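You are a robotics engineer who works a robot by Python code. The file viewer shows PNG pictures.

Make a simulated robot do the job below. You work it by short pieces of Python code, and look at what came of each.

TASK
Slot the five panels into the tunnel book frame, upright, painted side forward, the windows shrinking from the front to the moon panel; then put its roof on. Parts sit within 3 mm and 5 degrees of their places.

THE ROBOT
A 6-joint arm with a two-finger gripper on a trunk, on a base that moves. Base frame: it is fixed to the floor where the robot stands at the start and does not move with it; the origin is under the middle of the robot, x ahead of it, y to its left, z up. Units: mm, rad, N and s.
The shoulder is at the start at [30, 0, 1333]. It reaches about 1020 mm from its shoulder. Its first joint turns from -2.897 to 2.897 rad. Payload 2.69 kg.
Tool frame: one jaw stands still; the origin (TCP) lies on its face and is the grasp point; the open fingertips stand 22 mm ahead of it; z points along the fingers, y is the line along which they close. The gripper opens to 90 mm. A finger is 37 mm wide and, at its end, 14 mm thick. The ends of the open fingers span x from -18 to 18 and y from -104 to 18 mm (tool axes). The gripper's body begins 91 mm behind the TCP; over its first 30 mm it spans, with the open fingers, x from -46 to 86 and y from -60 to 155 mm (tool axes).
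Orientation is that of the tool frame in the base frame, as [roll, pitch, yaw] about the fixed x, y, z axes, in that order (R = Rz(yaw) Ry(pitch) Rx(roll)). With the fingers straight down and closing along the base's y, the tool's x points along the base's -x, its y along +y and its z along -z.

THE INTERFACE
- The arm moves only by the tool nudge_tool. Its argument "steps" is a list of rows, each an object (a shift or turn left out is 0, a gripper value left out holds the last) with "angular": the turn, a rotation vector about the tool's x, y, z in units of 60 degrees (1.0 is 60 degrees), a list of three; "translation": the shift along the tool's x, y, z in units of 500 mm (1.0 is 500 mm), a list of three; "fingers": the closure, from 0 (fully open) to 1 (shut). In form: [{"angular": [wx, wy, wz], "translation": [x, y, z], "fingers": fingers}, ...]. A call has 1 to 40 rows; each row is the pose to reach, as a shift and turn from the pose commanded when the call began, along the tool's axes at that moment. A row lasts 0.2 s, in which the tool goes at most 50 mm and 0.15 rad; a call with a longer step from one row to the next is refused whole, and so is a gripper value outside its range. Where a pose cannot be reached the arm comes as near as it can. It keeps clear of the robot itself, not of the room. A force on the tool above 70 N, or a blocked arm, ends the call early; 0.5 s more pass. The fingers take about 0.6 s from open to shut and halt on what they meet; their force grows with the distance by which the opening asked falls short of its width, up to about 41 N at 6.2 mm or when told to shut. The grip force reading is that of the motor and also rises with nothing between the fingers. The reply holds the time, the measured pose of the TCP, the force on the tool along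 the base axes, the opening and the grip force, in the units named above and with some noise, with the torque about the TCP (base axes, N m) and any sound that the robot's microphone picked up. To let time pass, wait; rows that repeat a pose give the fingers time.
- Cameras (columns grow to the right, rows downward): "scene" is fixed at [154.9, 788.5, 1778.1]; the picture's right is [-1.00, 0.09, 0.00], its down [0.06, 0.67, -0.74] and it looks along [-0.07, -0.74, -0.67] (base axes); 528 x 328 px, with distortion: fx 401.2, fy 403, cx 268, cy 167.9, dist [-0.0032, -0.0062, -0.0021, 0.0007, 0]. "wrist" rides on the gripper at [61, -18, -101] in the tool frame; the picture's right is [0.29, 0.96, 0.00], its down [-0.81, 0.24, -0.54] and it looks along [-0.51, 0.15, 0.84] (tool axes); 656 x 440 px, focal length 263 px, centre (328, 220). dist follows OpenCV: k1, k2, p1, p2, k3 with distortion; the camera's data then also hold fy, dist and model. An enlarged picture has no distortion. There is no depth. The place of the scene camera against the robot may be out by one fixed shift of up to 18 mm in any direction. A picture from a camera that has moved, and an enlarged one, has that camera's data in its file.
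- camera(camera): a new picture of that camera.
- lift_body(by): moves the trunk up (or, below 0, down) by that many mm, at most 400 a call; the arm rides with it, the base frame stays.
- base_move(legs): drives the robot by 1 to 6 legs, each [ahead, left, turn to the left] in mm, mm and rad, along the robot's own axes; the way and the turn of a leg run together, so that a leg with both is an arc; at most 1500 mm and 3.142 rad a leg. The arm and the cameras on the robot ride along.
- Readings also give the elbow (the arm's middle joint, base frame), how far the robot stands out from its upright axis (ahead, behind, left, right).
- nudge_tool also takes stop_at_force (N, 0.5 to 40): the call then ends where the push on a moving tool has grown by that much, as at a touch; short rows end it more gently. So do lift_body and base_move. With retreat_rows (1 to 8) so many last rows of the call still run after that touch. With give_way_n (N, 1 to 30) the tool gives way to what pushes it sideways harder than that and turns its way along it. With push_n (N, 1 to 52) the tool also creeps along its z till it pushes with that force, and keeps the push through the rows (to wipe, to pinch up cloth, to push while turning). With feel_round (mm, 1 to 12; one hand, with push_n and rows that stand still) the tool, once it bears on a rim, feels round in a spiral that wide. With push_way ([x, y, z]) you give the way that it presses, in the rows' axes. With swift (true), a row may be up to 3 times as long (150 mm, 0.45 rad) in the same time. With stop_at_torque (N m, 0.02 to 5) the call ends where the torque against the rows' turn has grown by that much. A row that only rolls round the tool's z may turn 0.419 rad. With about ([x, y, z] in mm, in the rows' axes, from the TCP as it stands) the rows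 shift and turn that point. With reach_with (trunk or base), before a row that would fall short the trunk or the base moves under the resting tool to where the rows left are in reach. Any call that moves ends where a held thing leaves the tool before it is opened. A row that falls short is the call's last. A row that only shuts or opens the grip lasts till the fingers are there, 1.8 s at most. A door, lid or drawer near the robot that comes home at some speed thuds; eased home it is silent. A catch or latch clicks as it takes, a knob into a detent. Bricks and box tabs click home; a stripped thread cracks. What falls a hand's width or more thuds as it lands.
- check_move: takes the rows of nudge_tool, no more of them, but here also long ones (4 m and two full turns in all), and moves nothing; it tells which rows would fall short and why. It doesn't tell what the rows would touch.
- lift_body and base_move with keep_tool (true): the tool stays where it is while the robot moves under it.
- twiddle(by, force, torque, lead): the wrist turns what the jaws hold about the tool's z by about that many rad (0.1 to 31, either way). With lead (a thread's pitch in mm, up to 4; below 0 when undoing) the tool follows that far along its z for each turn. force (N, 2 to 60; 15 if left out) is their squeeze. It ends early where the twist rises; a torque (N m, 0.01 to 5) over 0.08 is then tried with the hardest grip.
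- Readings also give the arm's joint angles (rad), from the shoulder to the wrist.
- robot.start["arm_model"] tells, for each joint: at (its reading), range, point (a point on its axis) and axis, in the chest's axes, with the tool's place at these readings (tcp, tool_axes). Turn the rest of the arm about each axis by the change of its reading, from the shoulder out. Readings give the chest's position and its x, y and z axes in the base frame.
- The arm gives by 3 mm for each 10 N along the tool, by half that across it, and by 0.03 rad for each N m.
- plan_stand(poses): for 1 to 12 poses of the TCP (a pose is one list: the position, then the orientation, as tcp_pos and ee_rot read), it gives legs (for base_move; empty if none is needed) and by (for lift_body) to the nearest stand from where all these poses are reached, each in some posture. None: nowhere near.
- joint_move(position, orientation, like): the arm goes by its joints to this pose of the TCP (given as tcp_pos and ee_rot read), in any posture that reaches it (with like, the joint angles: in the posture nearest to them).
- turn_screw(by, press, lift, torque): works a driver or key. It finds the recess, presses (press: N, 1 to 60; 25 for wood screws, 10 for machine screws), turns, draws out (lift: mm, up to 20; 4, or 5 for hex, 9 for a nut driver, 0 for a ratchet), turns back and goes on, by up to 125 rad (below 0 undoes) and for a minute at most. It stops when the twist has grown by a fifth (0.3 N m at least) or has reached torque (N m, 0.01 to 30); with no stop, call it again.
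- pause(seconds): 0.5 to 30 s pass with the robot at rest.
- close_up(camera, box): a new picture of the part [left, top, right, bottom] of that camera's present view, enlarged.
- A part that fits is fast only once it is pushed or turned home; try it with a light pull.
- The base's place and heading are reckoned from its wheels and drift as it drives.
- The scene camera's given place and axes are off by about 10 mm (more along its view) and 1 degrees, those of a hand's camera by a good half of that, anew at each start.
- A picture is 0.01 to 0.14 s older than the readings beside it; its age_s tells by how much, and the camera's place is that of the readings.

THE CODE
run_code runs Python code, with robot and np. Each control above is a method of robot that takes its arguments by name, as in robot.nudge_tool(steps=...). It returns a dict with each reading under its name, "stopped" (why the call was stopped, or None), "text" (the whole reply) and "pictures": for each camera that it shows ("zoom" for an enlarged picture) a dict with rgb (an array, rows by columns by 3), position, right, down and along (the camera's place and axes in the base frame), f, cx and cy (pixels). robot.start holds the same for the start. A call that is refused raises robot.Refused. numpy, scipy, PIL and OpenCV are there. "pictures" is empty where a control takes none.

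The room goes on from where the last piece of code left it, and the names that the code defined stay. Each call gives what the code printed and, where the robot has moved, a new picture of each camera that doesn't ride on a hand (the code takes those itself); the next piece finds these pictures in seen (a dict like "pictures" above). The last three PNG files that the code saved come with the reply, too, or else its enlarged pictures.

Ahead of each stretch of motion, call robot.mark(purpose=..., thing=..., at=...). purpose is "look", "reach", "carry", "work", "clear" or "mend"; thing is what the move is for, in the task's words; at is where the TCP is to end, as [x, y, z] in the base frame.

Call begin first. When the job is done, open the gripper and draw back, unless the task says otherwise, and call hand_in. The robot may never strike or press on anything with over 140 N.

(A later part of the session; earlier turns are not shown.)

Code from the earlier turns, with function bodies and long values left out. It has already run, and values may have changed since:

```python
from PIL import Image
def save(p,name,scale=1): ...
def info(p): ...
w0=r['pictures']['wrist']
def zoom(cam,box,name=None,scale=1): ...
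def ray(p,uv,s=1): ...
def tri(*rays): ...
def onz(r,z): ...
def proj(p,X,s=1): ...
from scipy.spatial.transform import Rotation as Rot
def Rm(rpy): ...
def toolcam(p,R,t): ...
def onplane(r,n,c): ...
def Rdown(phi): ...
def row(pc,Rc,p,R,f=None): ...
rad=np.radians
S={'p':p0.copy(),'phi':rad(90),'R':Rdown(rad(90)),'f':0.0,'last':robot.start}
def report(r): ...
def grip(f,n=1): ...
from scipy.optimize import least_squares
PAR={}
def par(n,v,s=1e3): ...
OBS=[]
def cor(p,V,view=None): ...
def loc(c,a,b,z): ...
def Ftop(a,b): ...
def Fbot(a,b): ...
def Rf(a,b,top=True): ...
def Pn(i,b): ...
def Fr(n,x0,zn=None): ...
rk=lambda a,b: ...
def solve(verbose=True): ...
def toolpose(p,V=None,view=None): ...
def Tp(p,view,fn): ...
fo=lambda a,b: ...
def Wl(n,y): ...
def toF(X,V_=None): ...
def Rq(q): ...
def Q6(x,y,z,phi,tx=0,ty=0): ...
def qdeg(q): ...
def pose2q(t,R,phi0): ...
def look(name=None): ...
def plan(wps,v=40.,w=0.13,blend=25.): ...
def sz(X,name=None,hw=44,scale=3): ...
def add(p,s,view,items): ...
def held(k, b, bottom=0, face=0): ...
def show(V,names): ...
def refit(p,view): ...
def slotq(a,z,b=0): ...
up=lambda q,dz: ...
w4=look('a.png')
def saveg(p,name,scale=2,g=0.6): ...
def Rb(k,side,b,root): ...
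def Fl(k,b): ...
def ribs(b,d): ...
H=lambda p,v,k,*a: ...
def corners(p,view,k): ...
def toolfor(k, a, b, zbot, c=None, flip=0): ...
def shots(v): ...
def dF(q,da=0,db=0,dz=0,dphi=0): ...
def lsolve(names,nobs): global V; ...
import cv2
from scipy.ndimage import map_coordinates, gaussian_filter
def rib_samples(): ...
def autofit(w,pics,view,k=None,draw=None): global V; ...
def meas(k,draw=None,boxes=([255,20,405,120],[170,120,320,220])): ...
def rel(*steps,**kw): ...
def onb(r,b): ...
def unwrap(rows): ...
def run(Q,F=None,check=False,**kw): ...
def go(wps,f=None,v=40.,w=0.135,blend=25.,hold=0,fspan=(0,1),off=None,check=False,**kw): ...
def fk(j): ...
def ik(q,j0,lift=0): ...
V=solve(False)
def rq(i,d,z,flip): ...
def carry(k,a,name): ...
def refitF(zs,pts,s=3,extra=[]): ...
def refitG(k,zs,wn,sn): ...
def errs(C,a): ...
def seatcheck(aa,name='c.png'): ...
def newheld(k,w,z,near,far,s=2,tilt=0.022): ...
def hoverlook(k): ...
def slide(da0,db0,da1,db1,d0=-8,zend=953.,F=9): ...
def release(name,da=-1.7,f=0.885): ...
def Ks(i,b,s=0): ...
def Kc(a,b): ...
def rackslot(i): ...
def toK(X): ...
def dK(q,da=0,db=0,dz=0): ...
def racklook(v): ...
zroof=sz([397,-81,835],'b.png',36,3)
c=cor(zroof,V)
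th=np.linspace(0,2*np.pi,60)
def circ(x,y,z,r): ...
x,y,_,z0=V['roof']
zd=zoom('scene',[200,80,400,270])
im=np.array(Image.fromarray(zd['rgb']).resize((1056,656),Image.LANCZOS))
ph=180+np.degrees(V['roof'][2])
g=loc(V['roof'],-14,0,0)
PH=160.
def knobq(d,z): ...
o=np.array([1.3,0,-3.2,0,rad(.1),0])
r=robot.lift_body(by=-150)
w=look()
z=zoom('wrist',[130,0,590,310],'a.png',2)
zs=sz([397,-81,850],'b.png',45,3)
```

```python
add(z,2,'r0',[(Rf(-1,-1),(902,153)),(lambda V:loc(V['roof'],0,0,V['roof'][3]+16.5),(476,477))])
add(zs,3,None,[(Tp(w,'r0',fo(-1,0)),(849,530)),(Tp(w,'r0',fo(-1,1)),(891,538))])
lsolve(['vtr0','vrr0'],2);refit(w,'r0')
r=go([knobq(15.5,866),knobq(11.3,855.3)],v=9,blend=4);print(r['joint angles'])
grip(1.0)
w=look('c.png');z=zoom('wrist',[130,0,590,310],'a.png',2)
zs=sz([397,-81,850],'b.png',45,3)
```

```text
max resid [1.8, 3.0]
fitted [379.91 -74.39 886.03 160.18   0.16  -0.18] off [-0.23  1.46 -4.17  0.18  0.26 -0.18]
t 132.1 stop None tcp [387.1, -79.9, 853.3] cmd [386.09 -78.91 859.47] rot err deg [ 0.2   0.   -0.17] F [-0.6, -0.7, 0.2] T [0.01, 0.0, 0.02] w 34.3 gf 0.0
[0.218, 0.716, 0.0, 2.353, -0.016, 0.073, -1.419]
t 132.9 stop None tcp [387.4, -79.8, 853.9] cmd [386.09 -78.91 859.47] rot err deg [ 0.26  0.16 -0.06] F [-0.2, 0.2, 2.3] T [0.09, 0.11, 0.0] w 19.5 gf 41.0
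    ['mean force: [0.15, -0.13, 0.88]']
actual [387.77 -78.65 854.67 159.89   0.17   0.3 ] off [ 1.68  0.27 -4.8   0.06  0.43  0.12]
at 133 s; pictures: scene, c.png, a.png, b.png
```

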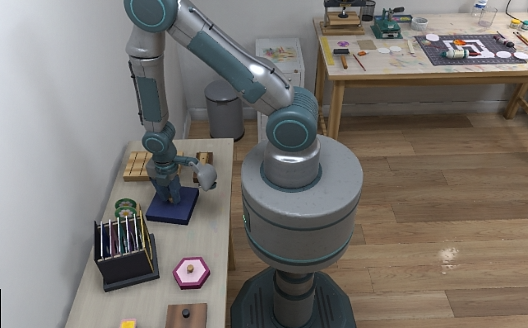

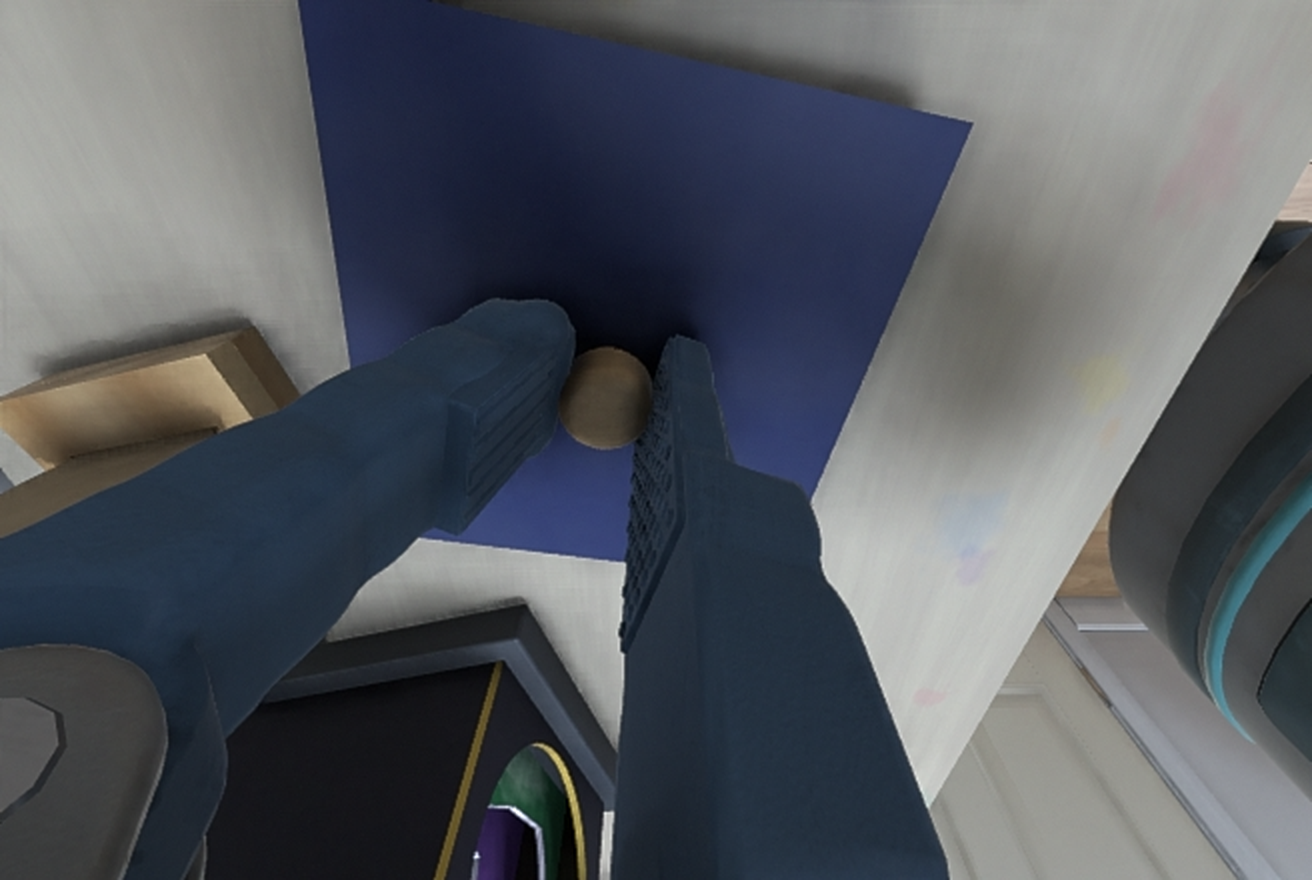

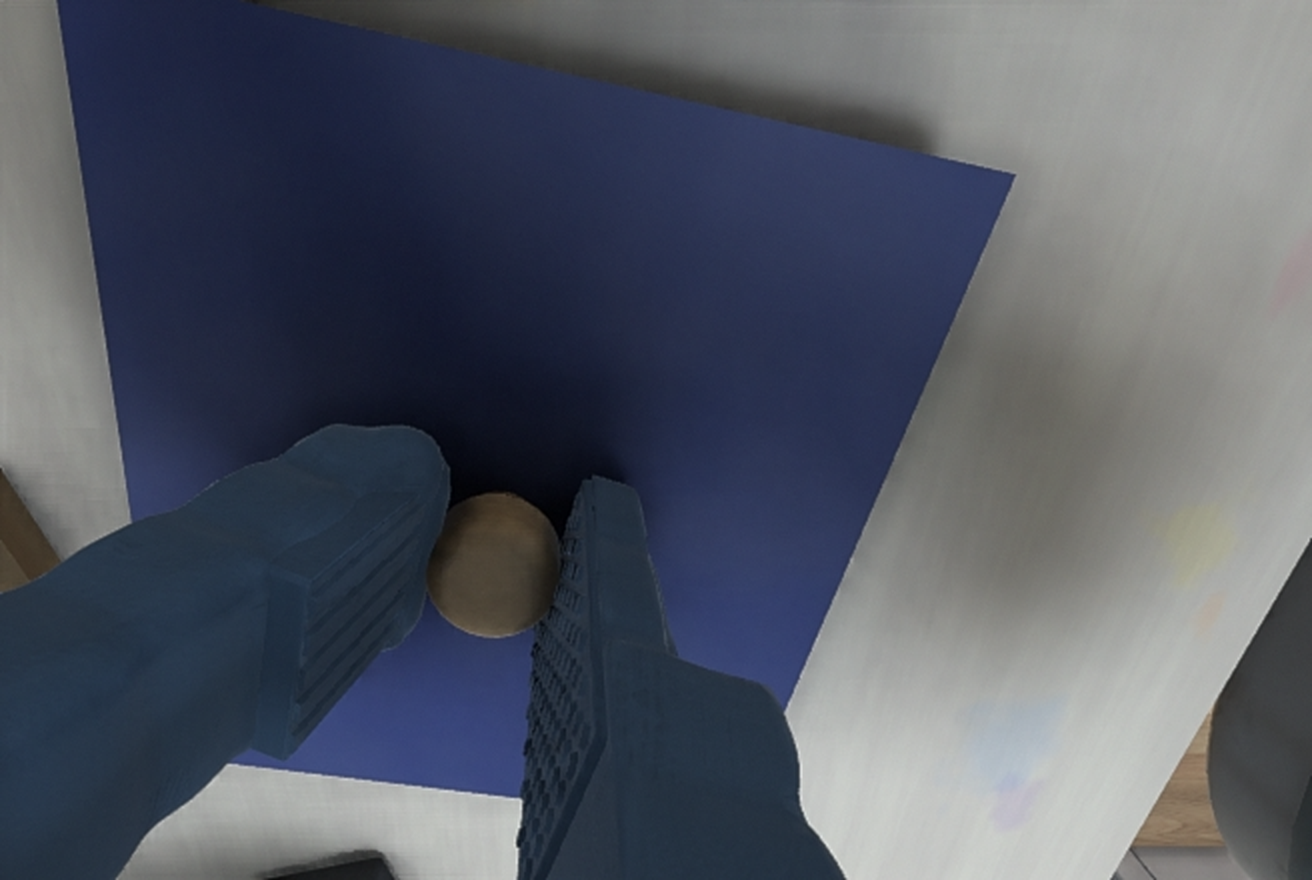

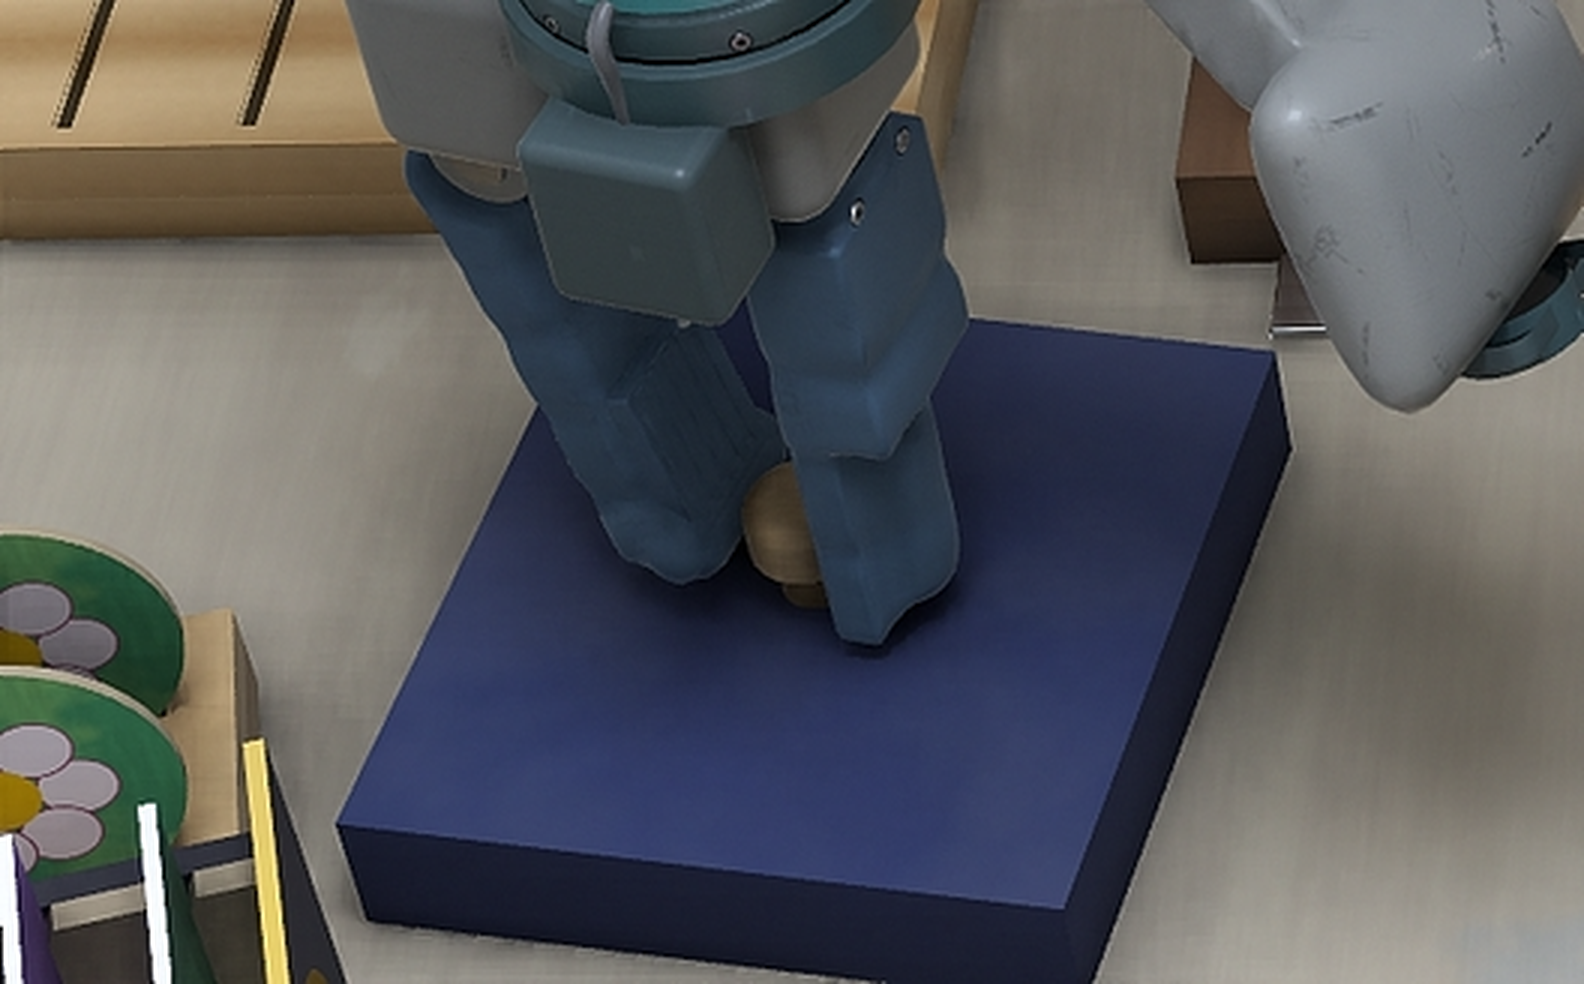

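```python
roof0=V['roof'].copy()
add(zs,3,None,[(Rf(1,1),(337,824)),(Rf(-1,1),(1065,908)),(Rf(-1,-1),(1273,352)),(Rf(1,1,0),(367,919)),(Rf(-1,-1,0),(1291,450)),(Tp(w,'r1',fo(-1,0)),(838,637)),(Tp(w,'r1',fo(-1,1)),(881,645))])
add(z,2,'r1',[(Rf(-1,-1),(1015,175)),(lambda V:loc(V['roof'],0,0,V['roof'][3]+16.5),(494,565))])
PAR['roof'][1]=roof0.copy();PAR['roof'][2]=np.array([5,5,.05,.3])
lsolve(['roof','vtr1','vrr1'],2);show(V,['roof']);refit(w,'r1')
t,R=toolpose(w,V,'r1');Rz=lambda a:Rot.from_rotvec([0,0,a]).as_matrix()
HRp=R.T@(np.array([V['roof'][0],V['roof'][1],V['roof'][3]])-t);HRR=R.T@Rz(V['roof'][2]);RH=float(roof0[3]-V['ztab'][0]);print(HRp,RH)
par('HR',np.r_[HRp,0,0,0],[.7,.7,.7,.03,.03,.02]);V['HR']=PAR['HR'][0]
def roofpose(V): return V['HR'][:3],HRR@Rot.from_rotvec(V['HR'][3:]).as_matrix()
def roofq(zbot,a=0,b=0):
    p,Rr=roofpose(V);R=Rz(V['F'][2])@Rr.T;return pose2q(loc(V['F'],a,b,zbot+RH)-R@p,R,S['q'][3])
tq=roofq(953);print(qdeg(tq));zpick=z
robot.mark(purpose='carry',thing='roof onto the frame',at=list(roofq(916)[:3]))
o=np.array([1.3,0,-4.0,rad(-.1),rad(.15),0]);q=S['q']+o;q[2]=tq[2]+22
r=go([q,up(tq,22),tq],off=o,v=30,blend=22,hold=1);print(r['joint angles'])
w=look('c.png');z=zoom('wrist',[130,0,590,310],'a.png',2)
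zs=sz(loc(V['F'],0,20,930),'b.png',68,3)
```

```text
max resid [5.9, 1.9]
roof [398.0964, -82.4085, -0.2376, 827.0172]
fitted [387.34 -78.27 854.38 159.89   0.16   0.32] off [ 1.25  0.64 -5.1   0.07  0.42  0.14]
[  0.21 -11.69  27.29] 26.238081091315735
[ 490.86  122.   1006.6   185.88    0.01    0.36]
t 137.4 stop None tcp [490.3, 118.0, 1003.8] cmd [ 489.56  122.   1010.6 ] rot err deg [ 0.11 -0.1  -0.15] F [0.2, 0.2, -0.7] T [-0.05, -0.01, -0.01] w 19.5 gf 41.4
[-0.253, 0.478, 0.0, 2.04, 0.002, 0.625, -1.422]
actual [ 488.05  120.43 1004.9   185.99   -0.01    0.25] off [-1.5  -1.57 -5.7   0.01  0.13 -0.1 ]
at 137 s; pictures: scene, c.png, a.png, b.png
```

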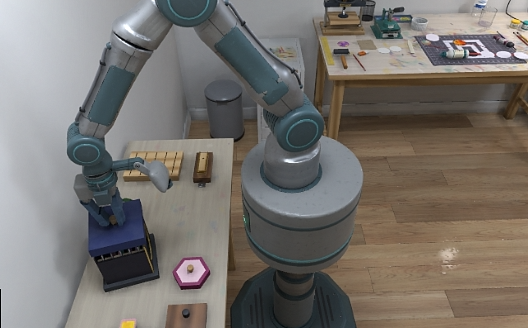

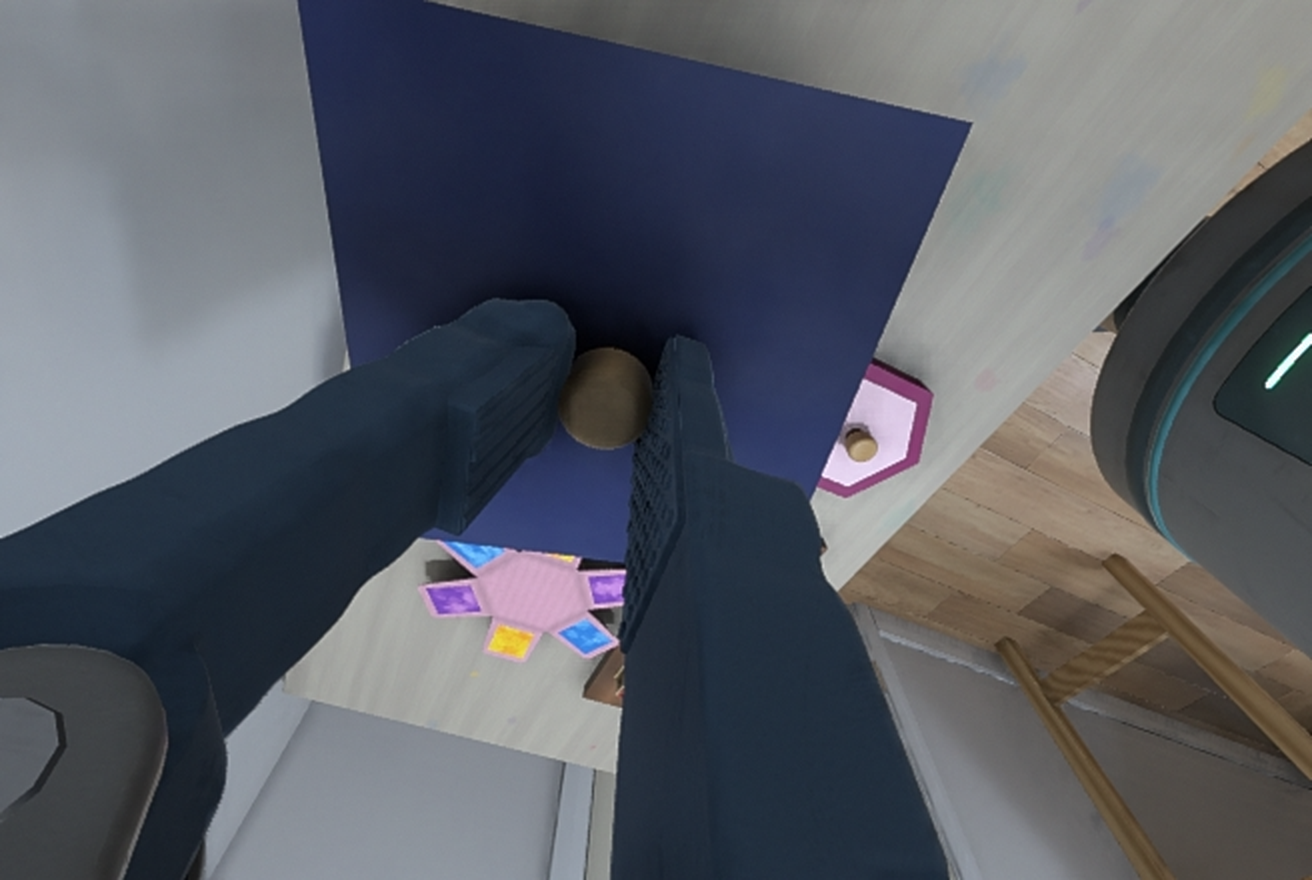

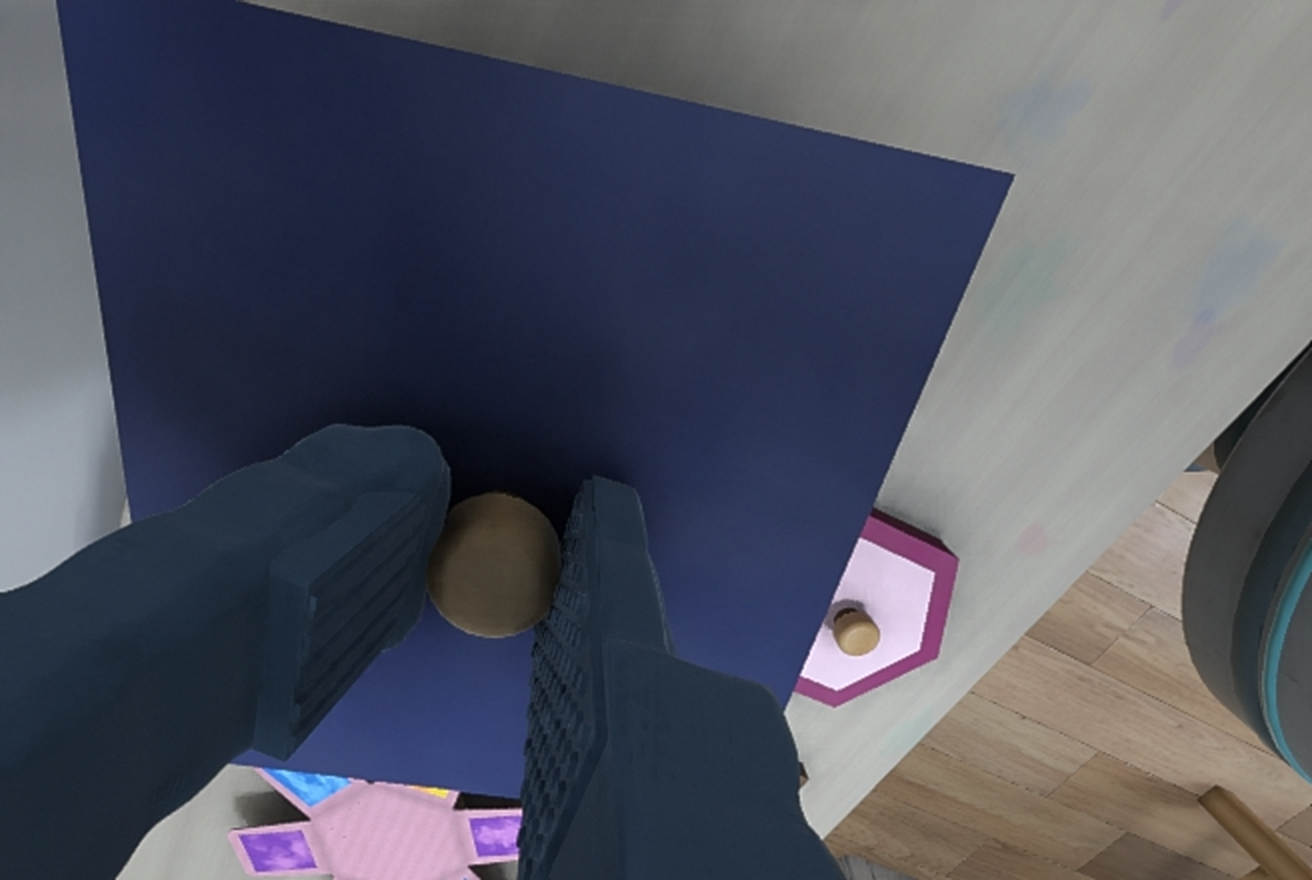

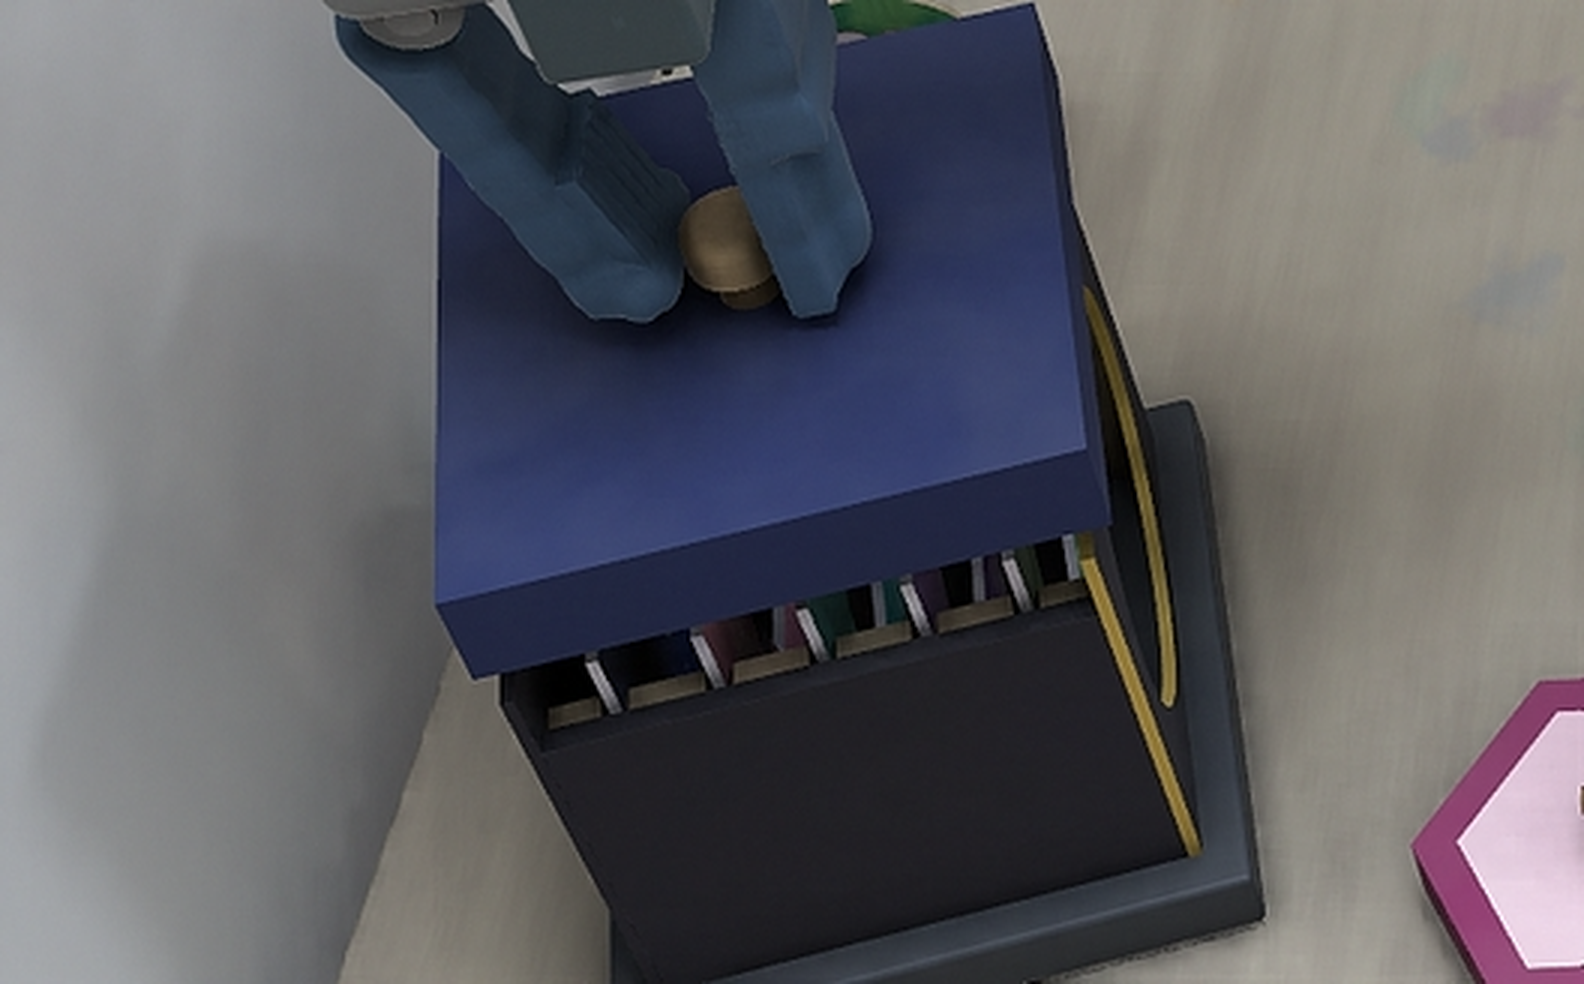

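```python
zh_s=sz([330,160,815],'a.png',33,3);zh_w=zoom('wrist',[385,170,495,255],'b.png',2)
def crop(p,box,s):
    q=dict(p);q['rgb']=np.array(Image.fromarray(p['rgb']).crop(box).resize(((box[2]-box[0])*s,(box[3]-box[1])*s),Image.BICUBIC));q.update(f=p['f']*s,cx=(p['cx']-box[0])*s,cy=(p['cy']-box[1])*s);return q
zh_4=crop(w4,(345,155,435,240),8);save(zh_4,'c.png')
```

```text
at 137 s; pictures: a.png, b.png, c.png
```

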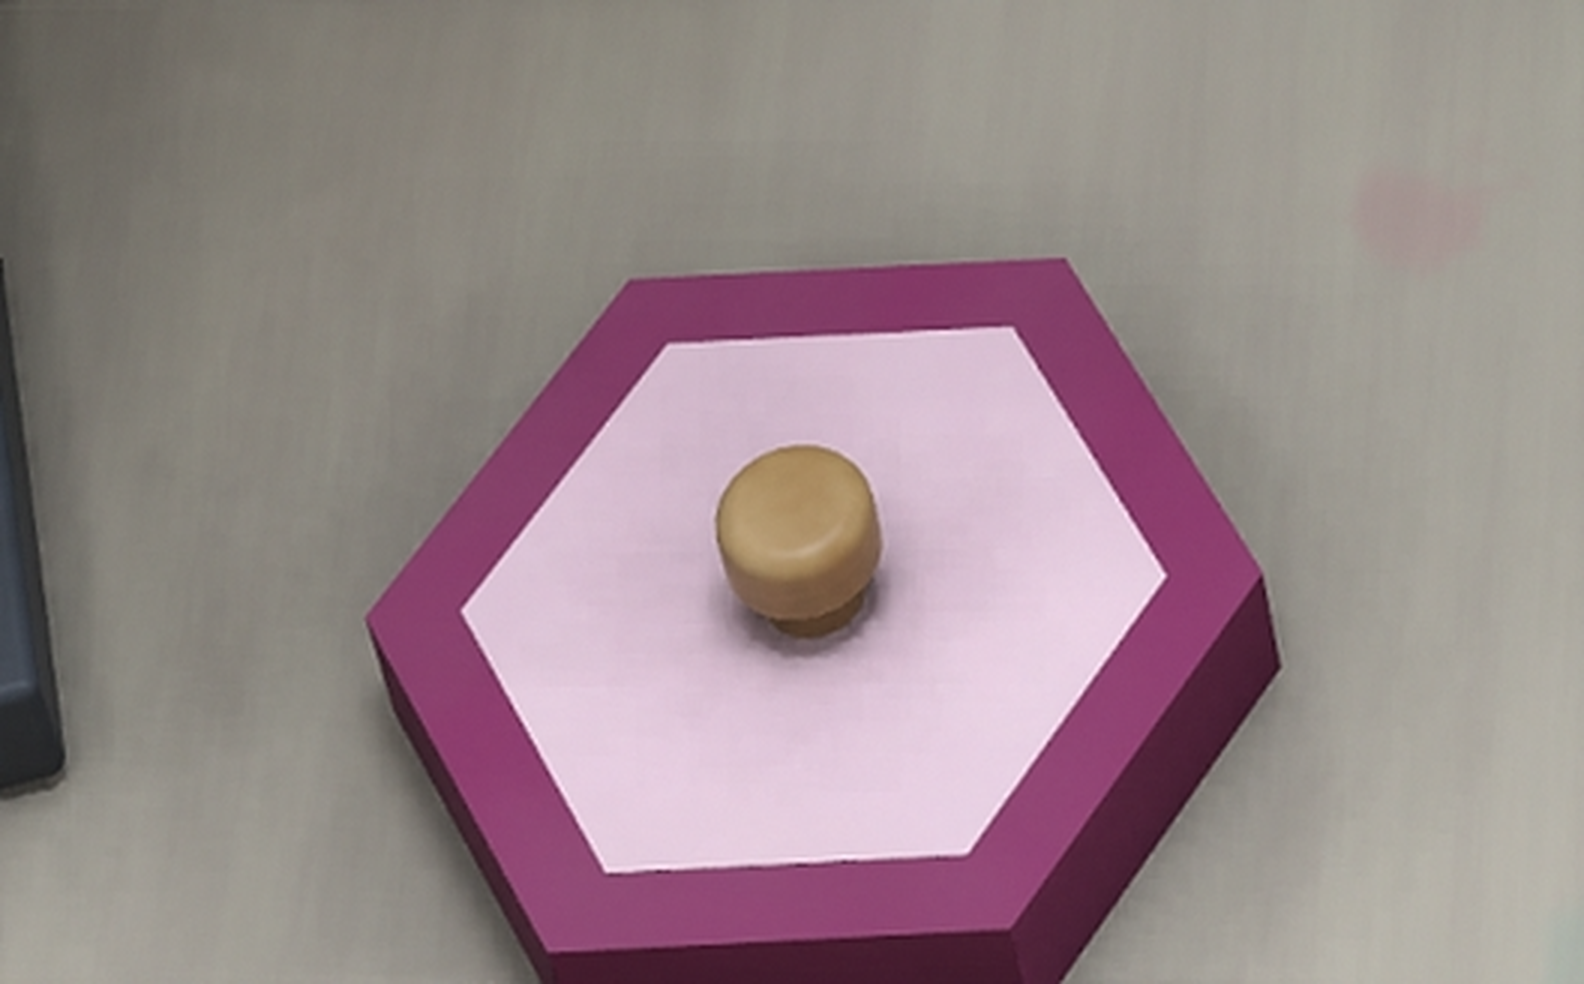

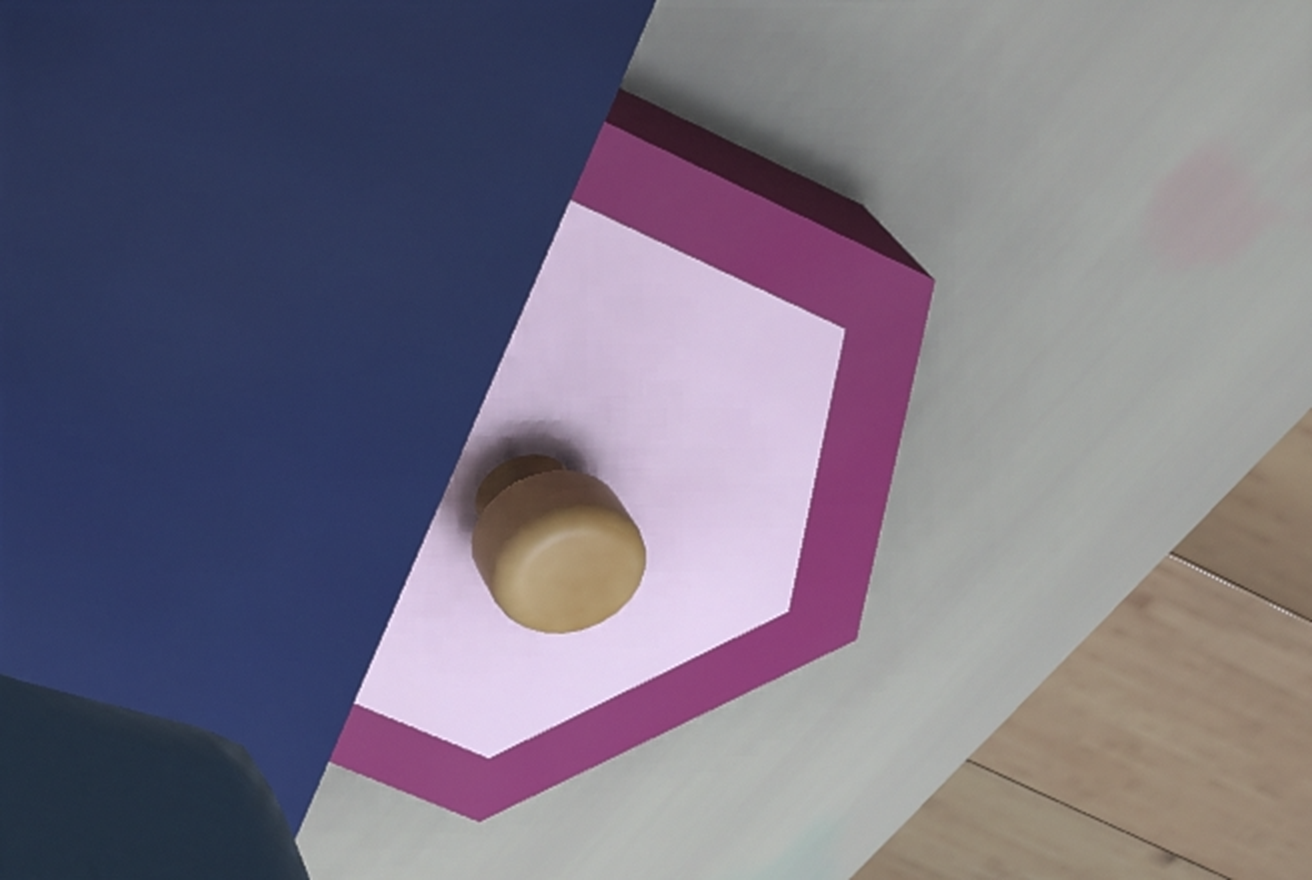

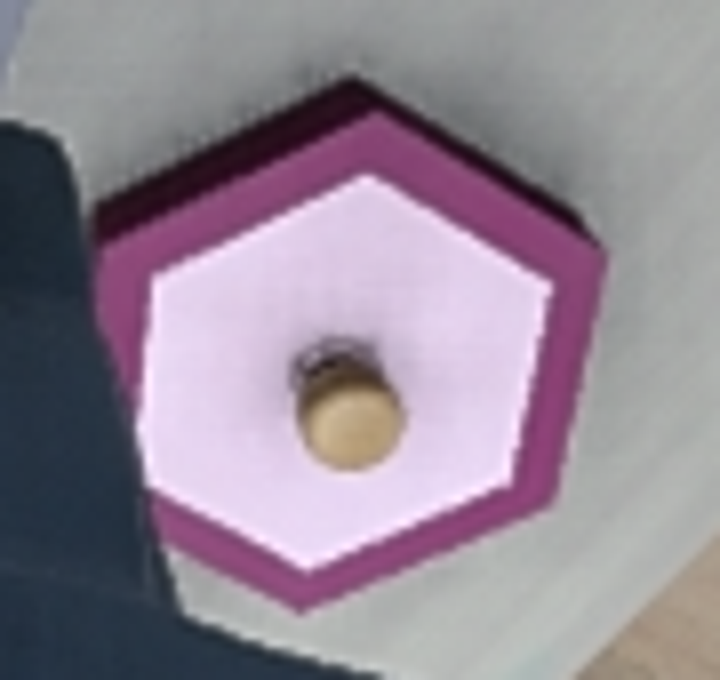

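```python
par('X',[330,160,0,820,55,43])
def Hx(k,kind): return lambda V:np.array([V['X'][0]+V['X'][5 if kind=='i' else 4]*np.cos(V['X'][2]+k*np.pi/3),V['X'][1]+V['X'][5 if kind=='i' else 4]*np.sin(V['X'][2]+k*np.pi/3),{'i':V['X'][3]+.3,'o':V['X'][3],'b':V['ztab'][0]}[kind]])
add(zh_s,3,None,[(Hx(k,'o'),u) for k,u in enumerate([(366,620),(549,952),(1010,929),(1263,574),(1065,258),(630,280)])]+[(Hx(k,'i'),u) for k,u in enumerate([(460,611),(607,873),(968,854),(1167,576),(1013,326),(668,344)])]+[(Hx(3,'b'),(1281,666))])
add(zh_4,1,'4',[(Hx(k,'i'),u) for k,u in [(5,(368,172)),(4,(552,286)),(3,(511,486)),(2,(307,572)),(0,(152,274))]])
lsolve(['X'],2);show(V,['X'])
def Hr(w,v,a,b,bot=0):
    def f(V):
        p,Rr=roofpose(V);return p+Rr@np.array([a*V['roofd'][0],b*V['roofd'][1],-bot*RH])
    return Tp(w,v,f)
# points on the roof's four edges in the wrist picture
def edgepts(p,v,w,segs,rng=7):
    g=p['rgb'].astype(float)[...,0];g=gaussian_filter(g,.8);out=[];c=cor(p,V,v)
    for A,B in segs:
        for t in np.linspace(0,1,7):
            ab=np.array(A)+t*(np.array(B)-np.array(A));u=proj(c,Hr(w,v,*ab)(V));d=proj(c,Hr(w,v,*B)(V))-proj(c,Hr(w,v,*A)(V));n=np.array([-d[1],d[0]])/np.linalg.norm(d)
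            if n@(u-proj(c,Hr(w,v,0,0)(V)))<0:n=-n
            if not(8<u[0]<648 and 8<u[1]<432):continue
            ts=np.arange(-rng,rng,.1);U=u+ts[:,None]*n;G=np.gradient(map_coordinates(g,[U[:,1]-.5,U[:,0]-.5],order=3))
            if G.max()>1.5: out.append((ab,u+ts[G.argmax()]*n,n))
    return out
v='r2';add(zh_w,2,v,[(Hx(4,'o'),(935,279)),(Hx(4,'i'),(845,329)),(Hx(3,'o'),(857,640)),(Hx(3,'i'),(789,611)),(Hx(2,'o'),(478,822)),(Hx(2,'i'),(489,758)),(Hx(4,'b'),(862,204))])
add(zs,3,None,[(Hr(w,v,-1,-1),(1034,3)),(Hr(w,v,-1,1),(1086,448)),(Hr(w,v,1,1),(437,605)),(Hr(w,v,1,1,1),(473,679)),(Hr(w,v,-1,1,1),(1109,524)),(Ftop(-1,1),(1087,561)),(Fbot(-1,1),(1201,854)),(Ftop(1,1),(506,704))])
V={n:PAR[n][0] for n in PAR}
EP=edgepts(z,v,w,[((-.97,-1),(.55,-1)),((-1,-.97),(-1,.1)),((1,-.85),(1,.25)),((-.25,1),(.7,1))]);print(len(EP));zE,wE=z,w
def rsolve(names,nobs):
    global V
    obs=OBS[-nobs:];ix=np.r_[0,np.cumsum([len(PAR[n][0]) for n in names])];base={n:PAR[n][0] for n in PAR}
    def un(x): return {**base,**{n:x[ix[i]:ix[i+1]] for i,n in enumerate(names)}}
    def res(x,split=False):
        W=un(x);o=[(proj(cor(p,W,view),np.array([f(W) for f,_ in items]),s)-np.array([uv for _,uv in items])).ravel()/1.5 for p,s,view,items in obs]
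        c=cor(zE,W,'r2');o.append(np.array([(proj(c,Hr(wE,'r2',*ab)(W))-u)@n/.6 for ab,u,n in EP]))
        return o if split else np.concatenate(o+[(W[n]-PAR[n][1])/PAR[n][2] for n in names])
    sol=least_squares(res,np.concatenate([PAR[n][0] for n in names]),x_scale='jac',loss='soft_l1',f_scale=2.);V=un(sol.x)
    for n in names:PAR[n][0]=V[n]
    for o in res(sol.x,True): print(np.round(o*1.5,1))
rsolve(['HR','vtr2','vrr2'],2);show(V,['HR','vtr2','vrr2']);refit(w,v)
def roofc(w,v):
    C=np.array([toF(Hr(w,v,a,b,1)(V)) for a,b in[(-1,-1),(-1,1),(1,1),(1,-1)]]);print(C,'centre',C.mean(0));return C
roofc(w,v);
```

```text
max resid [2.4, 5.1]
X [327.3691, 176.4546, -0.0343, 820.5259, 51.2704, 40.4767]
22
[-0.3  0.5  0.8 -1.3 -0.9 -0.8 -0.2 -0.2  1.3 -0.2 -0.3  0.5  0.8  1.1]
[ 0.1 -0.5 -0.4  0.8 -0.6 -0.1  1.3 -0.6  1.9 -1.1  0.4 -1.3  1.1 -2.4  0.6 -1. ]
[-0.2  0.1 -0.4 -0.1  0.4  0.1 -0.1 -0.1 -0.1 -0.7 -0.3 -0.5 -0.4  0.  -0.2  0.2  0.3  0.3  0.1 -0.1  0.5 -0.5]
HR [-0.0853, -11.4957, 26.4156, 0.0025, -0.009, 0.0044]
vtr2 [0.8041, -0.0463, -0.2601]
vrr2 [-0.0006, 0.0005, 0.0006]
fitted [ 488.77  120.31 1004.61  186.03   -0.05    0.28] off [-0.78 -1.69 -5.98  0.05  0.1  -0.08]
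[[-67.64 -69.19 951.15]
 [-68.59  66.56 951.33]
 [ 63.13  67.48 952.66]
 [ 64.08 -68.27 952.49]] centre [ -2.25  -0.86 951.91]
at 137 s; pictures: none, as the robot has not moved
```

```python
r=go([roofq(941,0,-0.4)],v=5,hold=1)
def rooflook():
    w=look();a=zoom('wrist',[385,170,495,255],'a.png',2);b=sz(loc(V['F'],0,45,945),'b.png',45,3);return w,a,b
w,zh,zs=rooflook()
```

```text
t 138.8 stop None tcp [493.8, 121.5, 992.4] cmd [492.16 123.19 999.8 ] rot err deg [ 0.31 -0.07 -0.21] F [0.0, 0.6, -0.6] T [-0.01, -0.01, -0.01] w 19.5 gf 41.0
actual [493.92 121.81 993.39 185.62  -0.     0.89] off [ 1.76 -1.38 -6.42  0.04  0.33 -0.02]
at 139 s; pictures: scene, a.png, b.png
```

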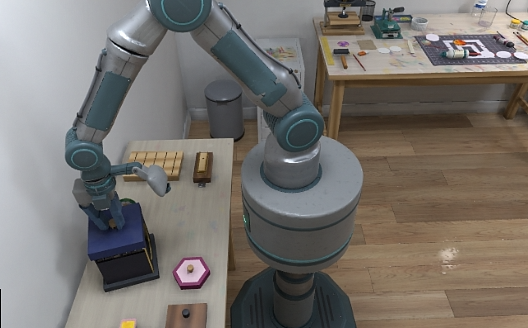

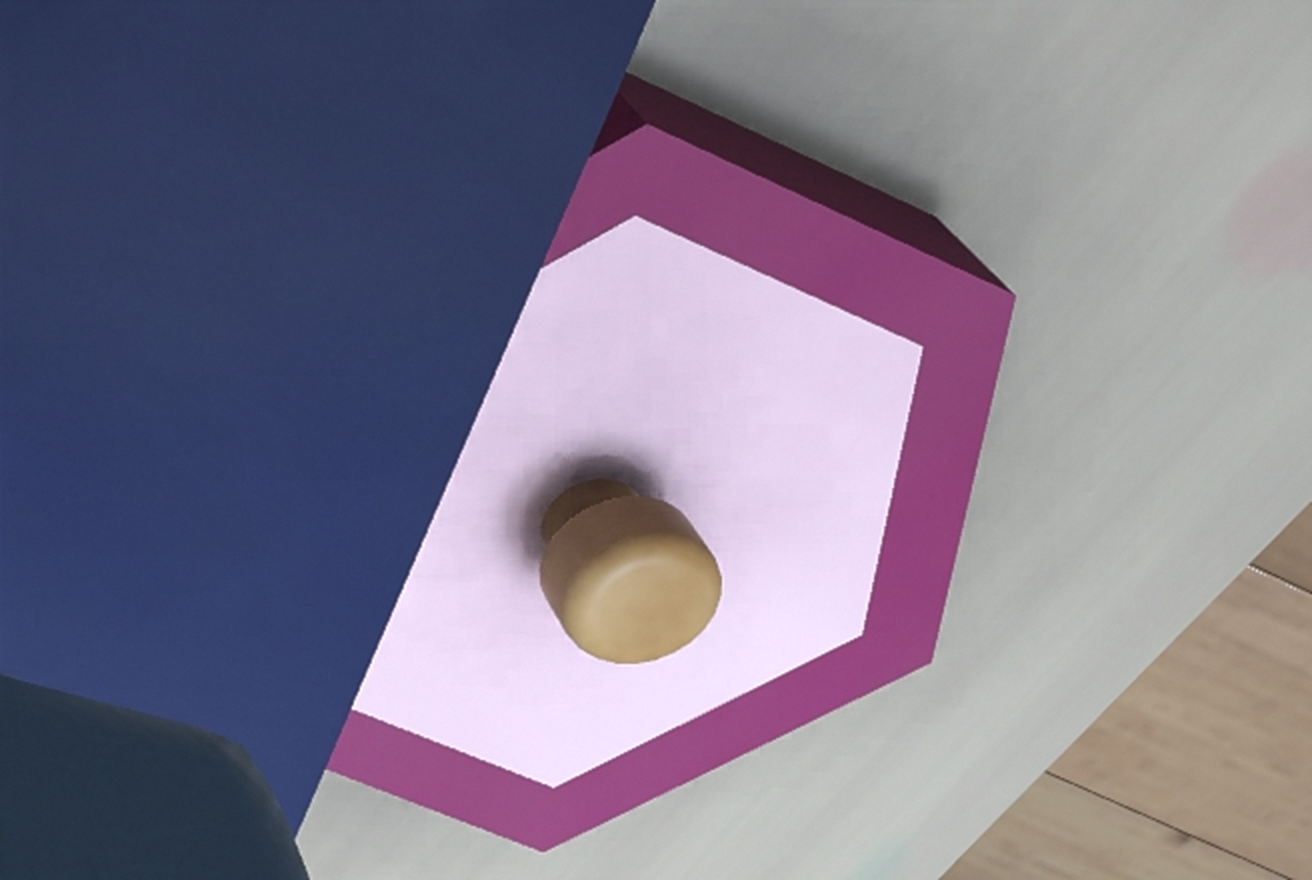

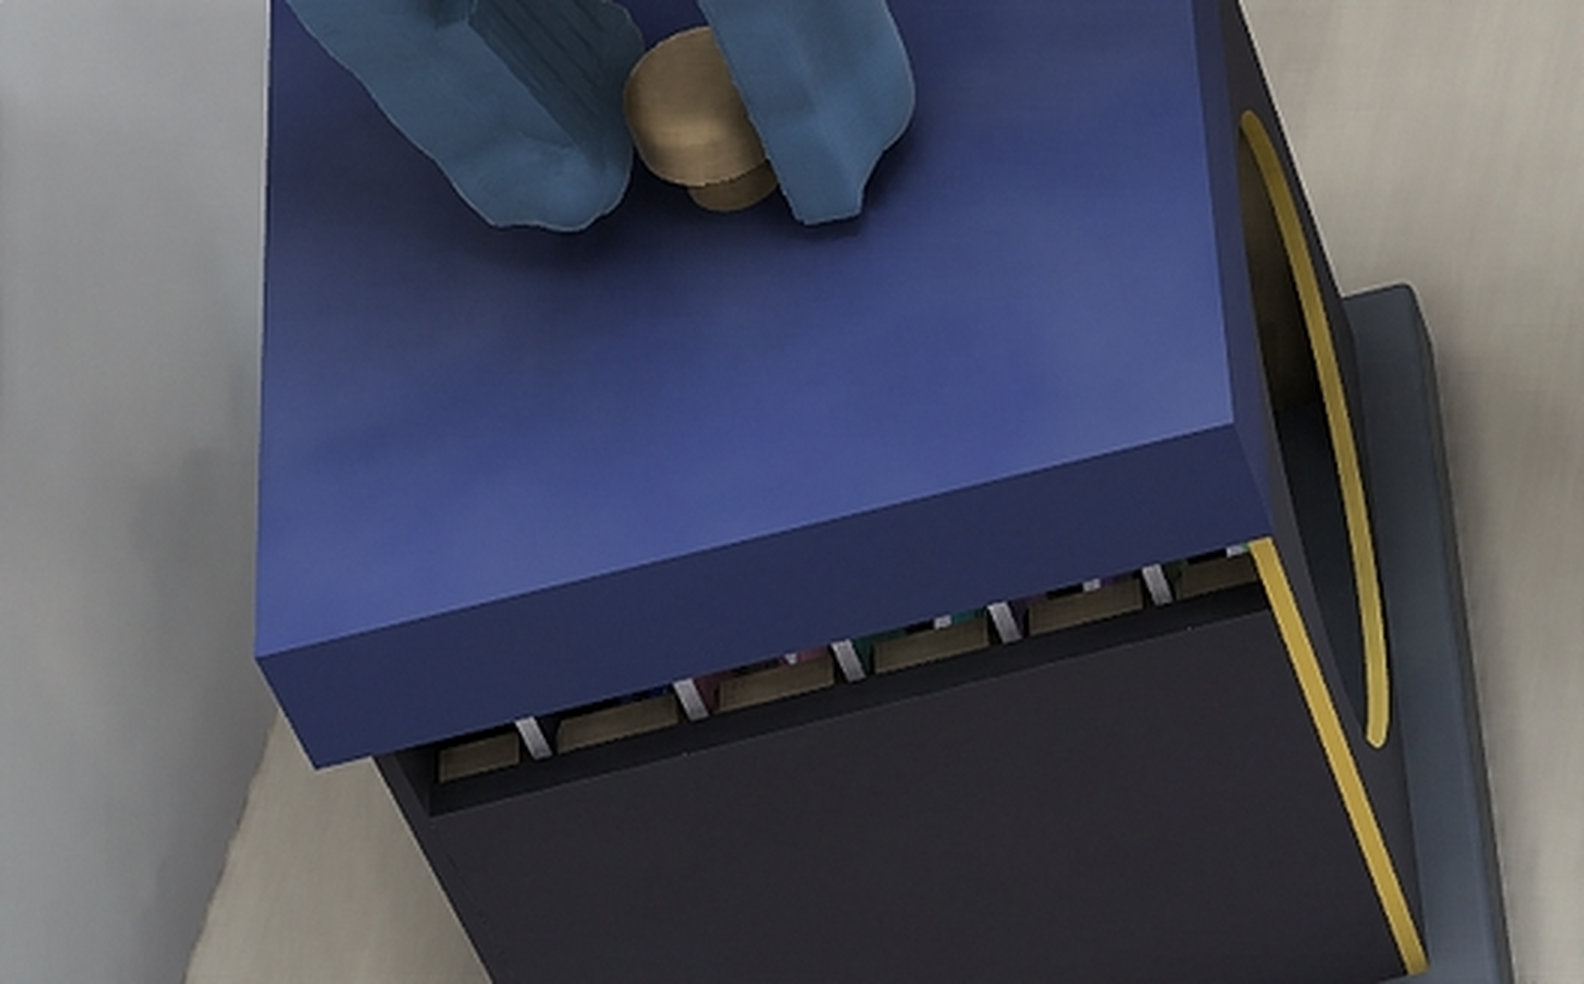

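```python
def rooffit(v,hx,sc_):
    keys=[(4,'o'),(4,'i'),(3,'o'),(3,'i'),(2,'o'),(2,'i'),(5,'o'),(5,'i')]
    add(zh,2,v,[(Hx(*k),u) for k,u in zip(keys,hx)]);add(zs,3,None,[(Hr(w,v,*k),u) for k,u in zip([(-1,1,0),(1,1,0),(1,1,1),(-1,1,1)],sc_)])
    lsolve(['vt'+v,'vr'+v],2);refit(w,v);return roofc(w,v)
C=rooffit('r3',[(1016,295),(923,347),(932,662),(863,635),(544,852),(554,788),(646,124),(635,215)],[(1234,422),(257,658),(317,770),(1272,536)])
print(proj(cor(zs,V),np.array([Fbot(-1,1)(V),Ftop(-1,1)(V),Ftop(1,1)(V)]),3))
```

```text
max resid [1.3, 2.2]
fitted [493.25 122.79 993.23 185.54   0.01   0.87] off [ 1.09 -0.4  -6.57 -0.04  0.34 -0.03]
[[-63.85 -67.11 940.1 ]
 [-63.65  68.64 940.69]
 [ 68.09  68.44 940.72]
 [ 67.88 -67.31 940.13]] centre [  2.12   0.67 940.41]
[[1428.15  966.95]
 [1254.74  525.6 ]
 [ 376.35  742.26]]
at 139 s; pictures: none, as the robot has not moved
```

```python
rel((-1.7,-0.35,-0.5),v=2,hold=1)
w,zh,zs=rooflook()
```

```text
t 139.8 stop None tcp [491.7, 121.3, 993.3] cmd [490.57 122.48 999.3 ] rot err deg [ 0.31 -0.01 -0.21] F [0.0, -0.9, -0.2] T [-0.01, 0.03, 0.02] w 19.5 gf 41.5
actual [490.72 122.46 994.92 185.65   0.03   0.88] off [ 0.14 -0.02 -4.39  0.07  0.37 -0.03]
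at 140 s; pictures: scene, a.png, b.png
```

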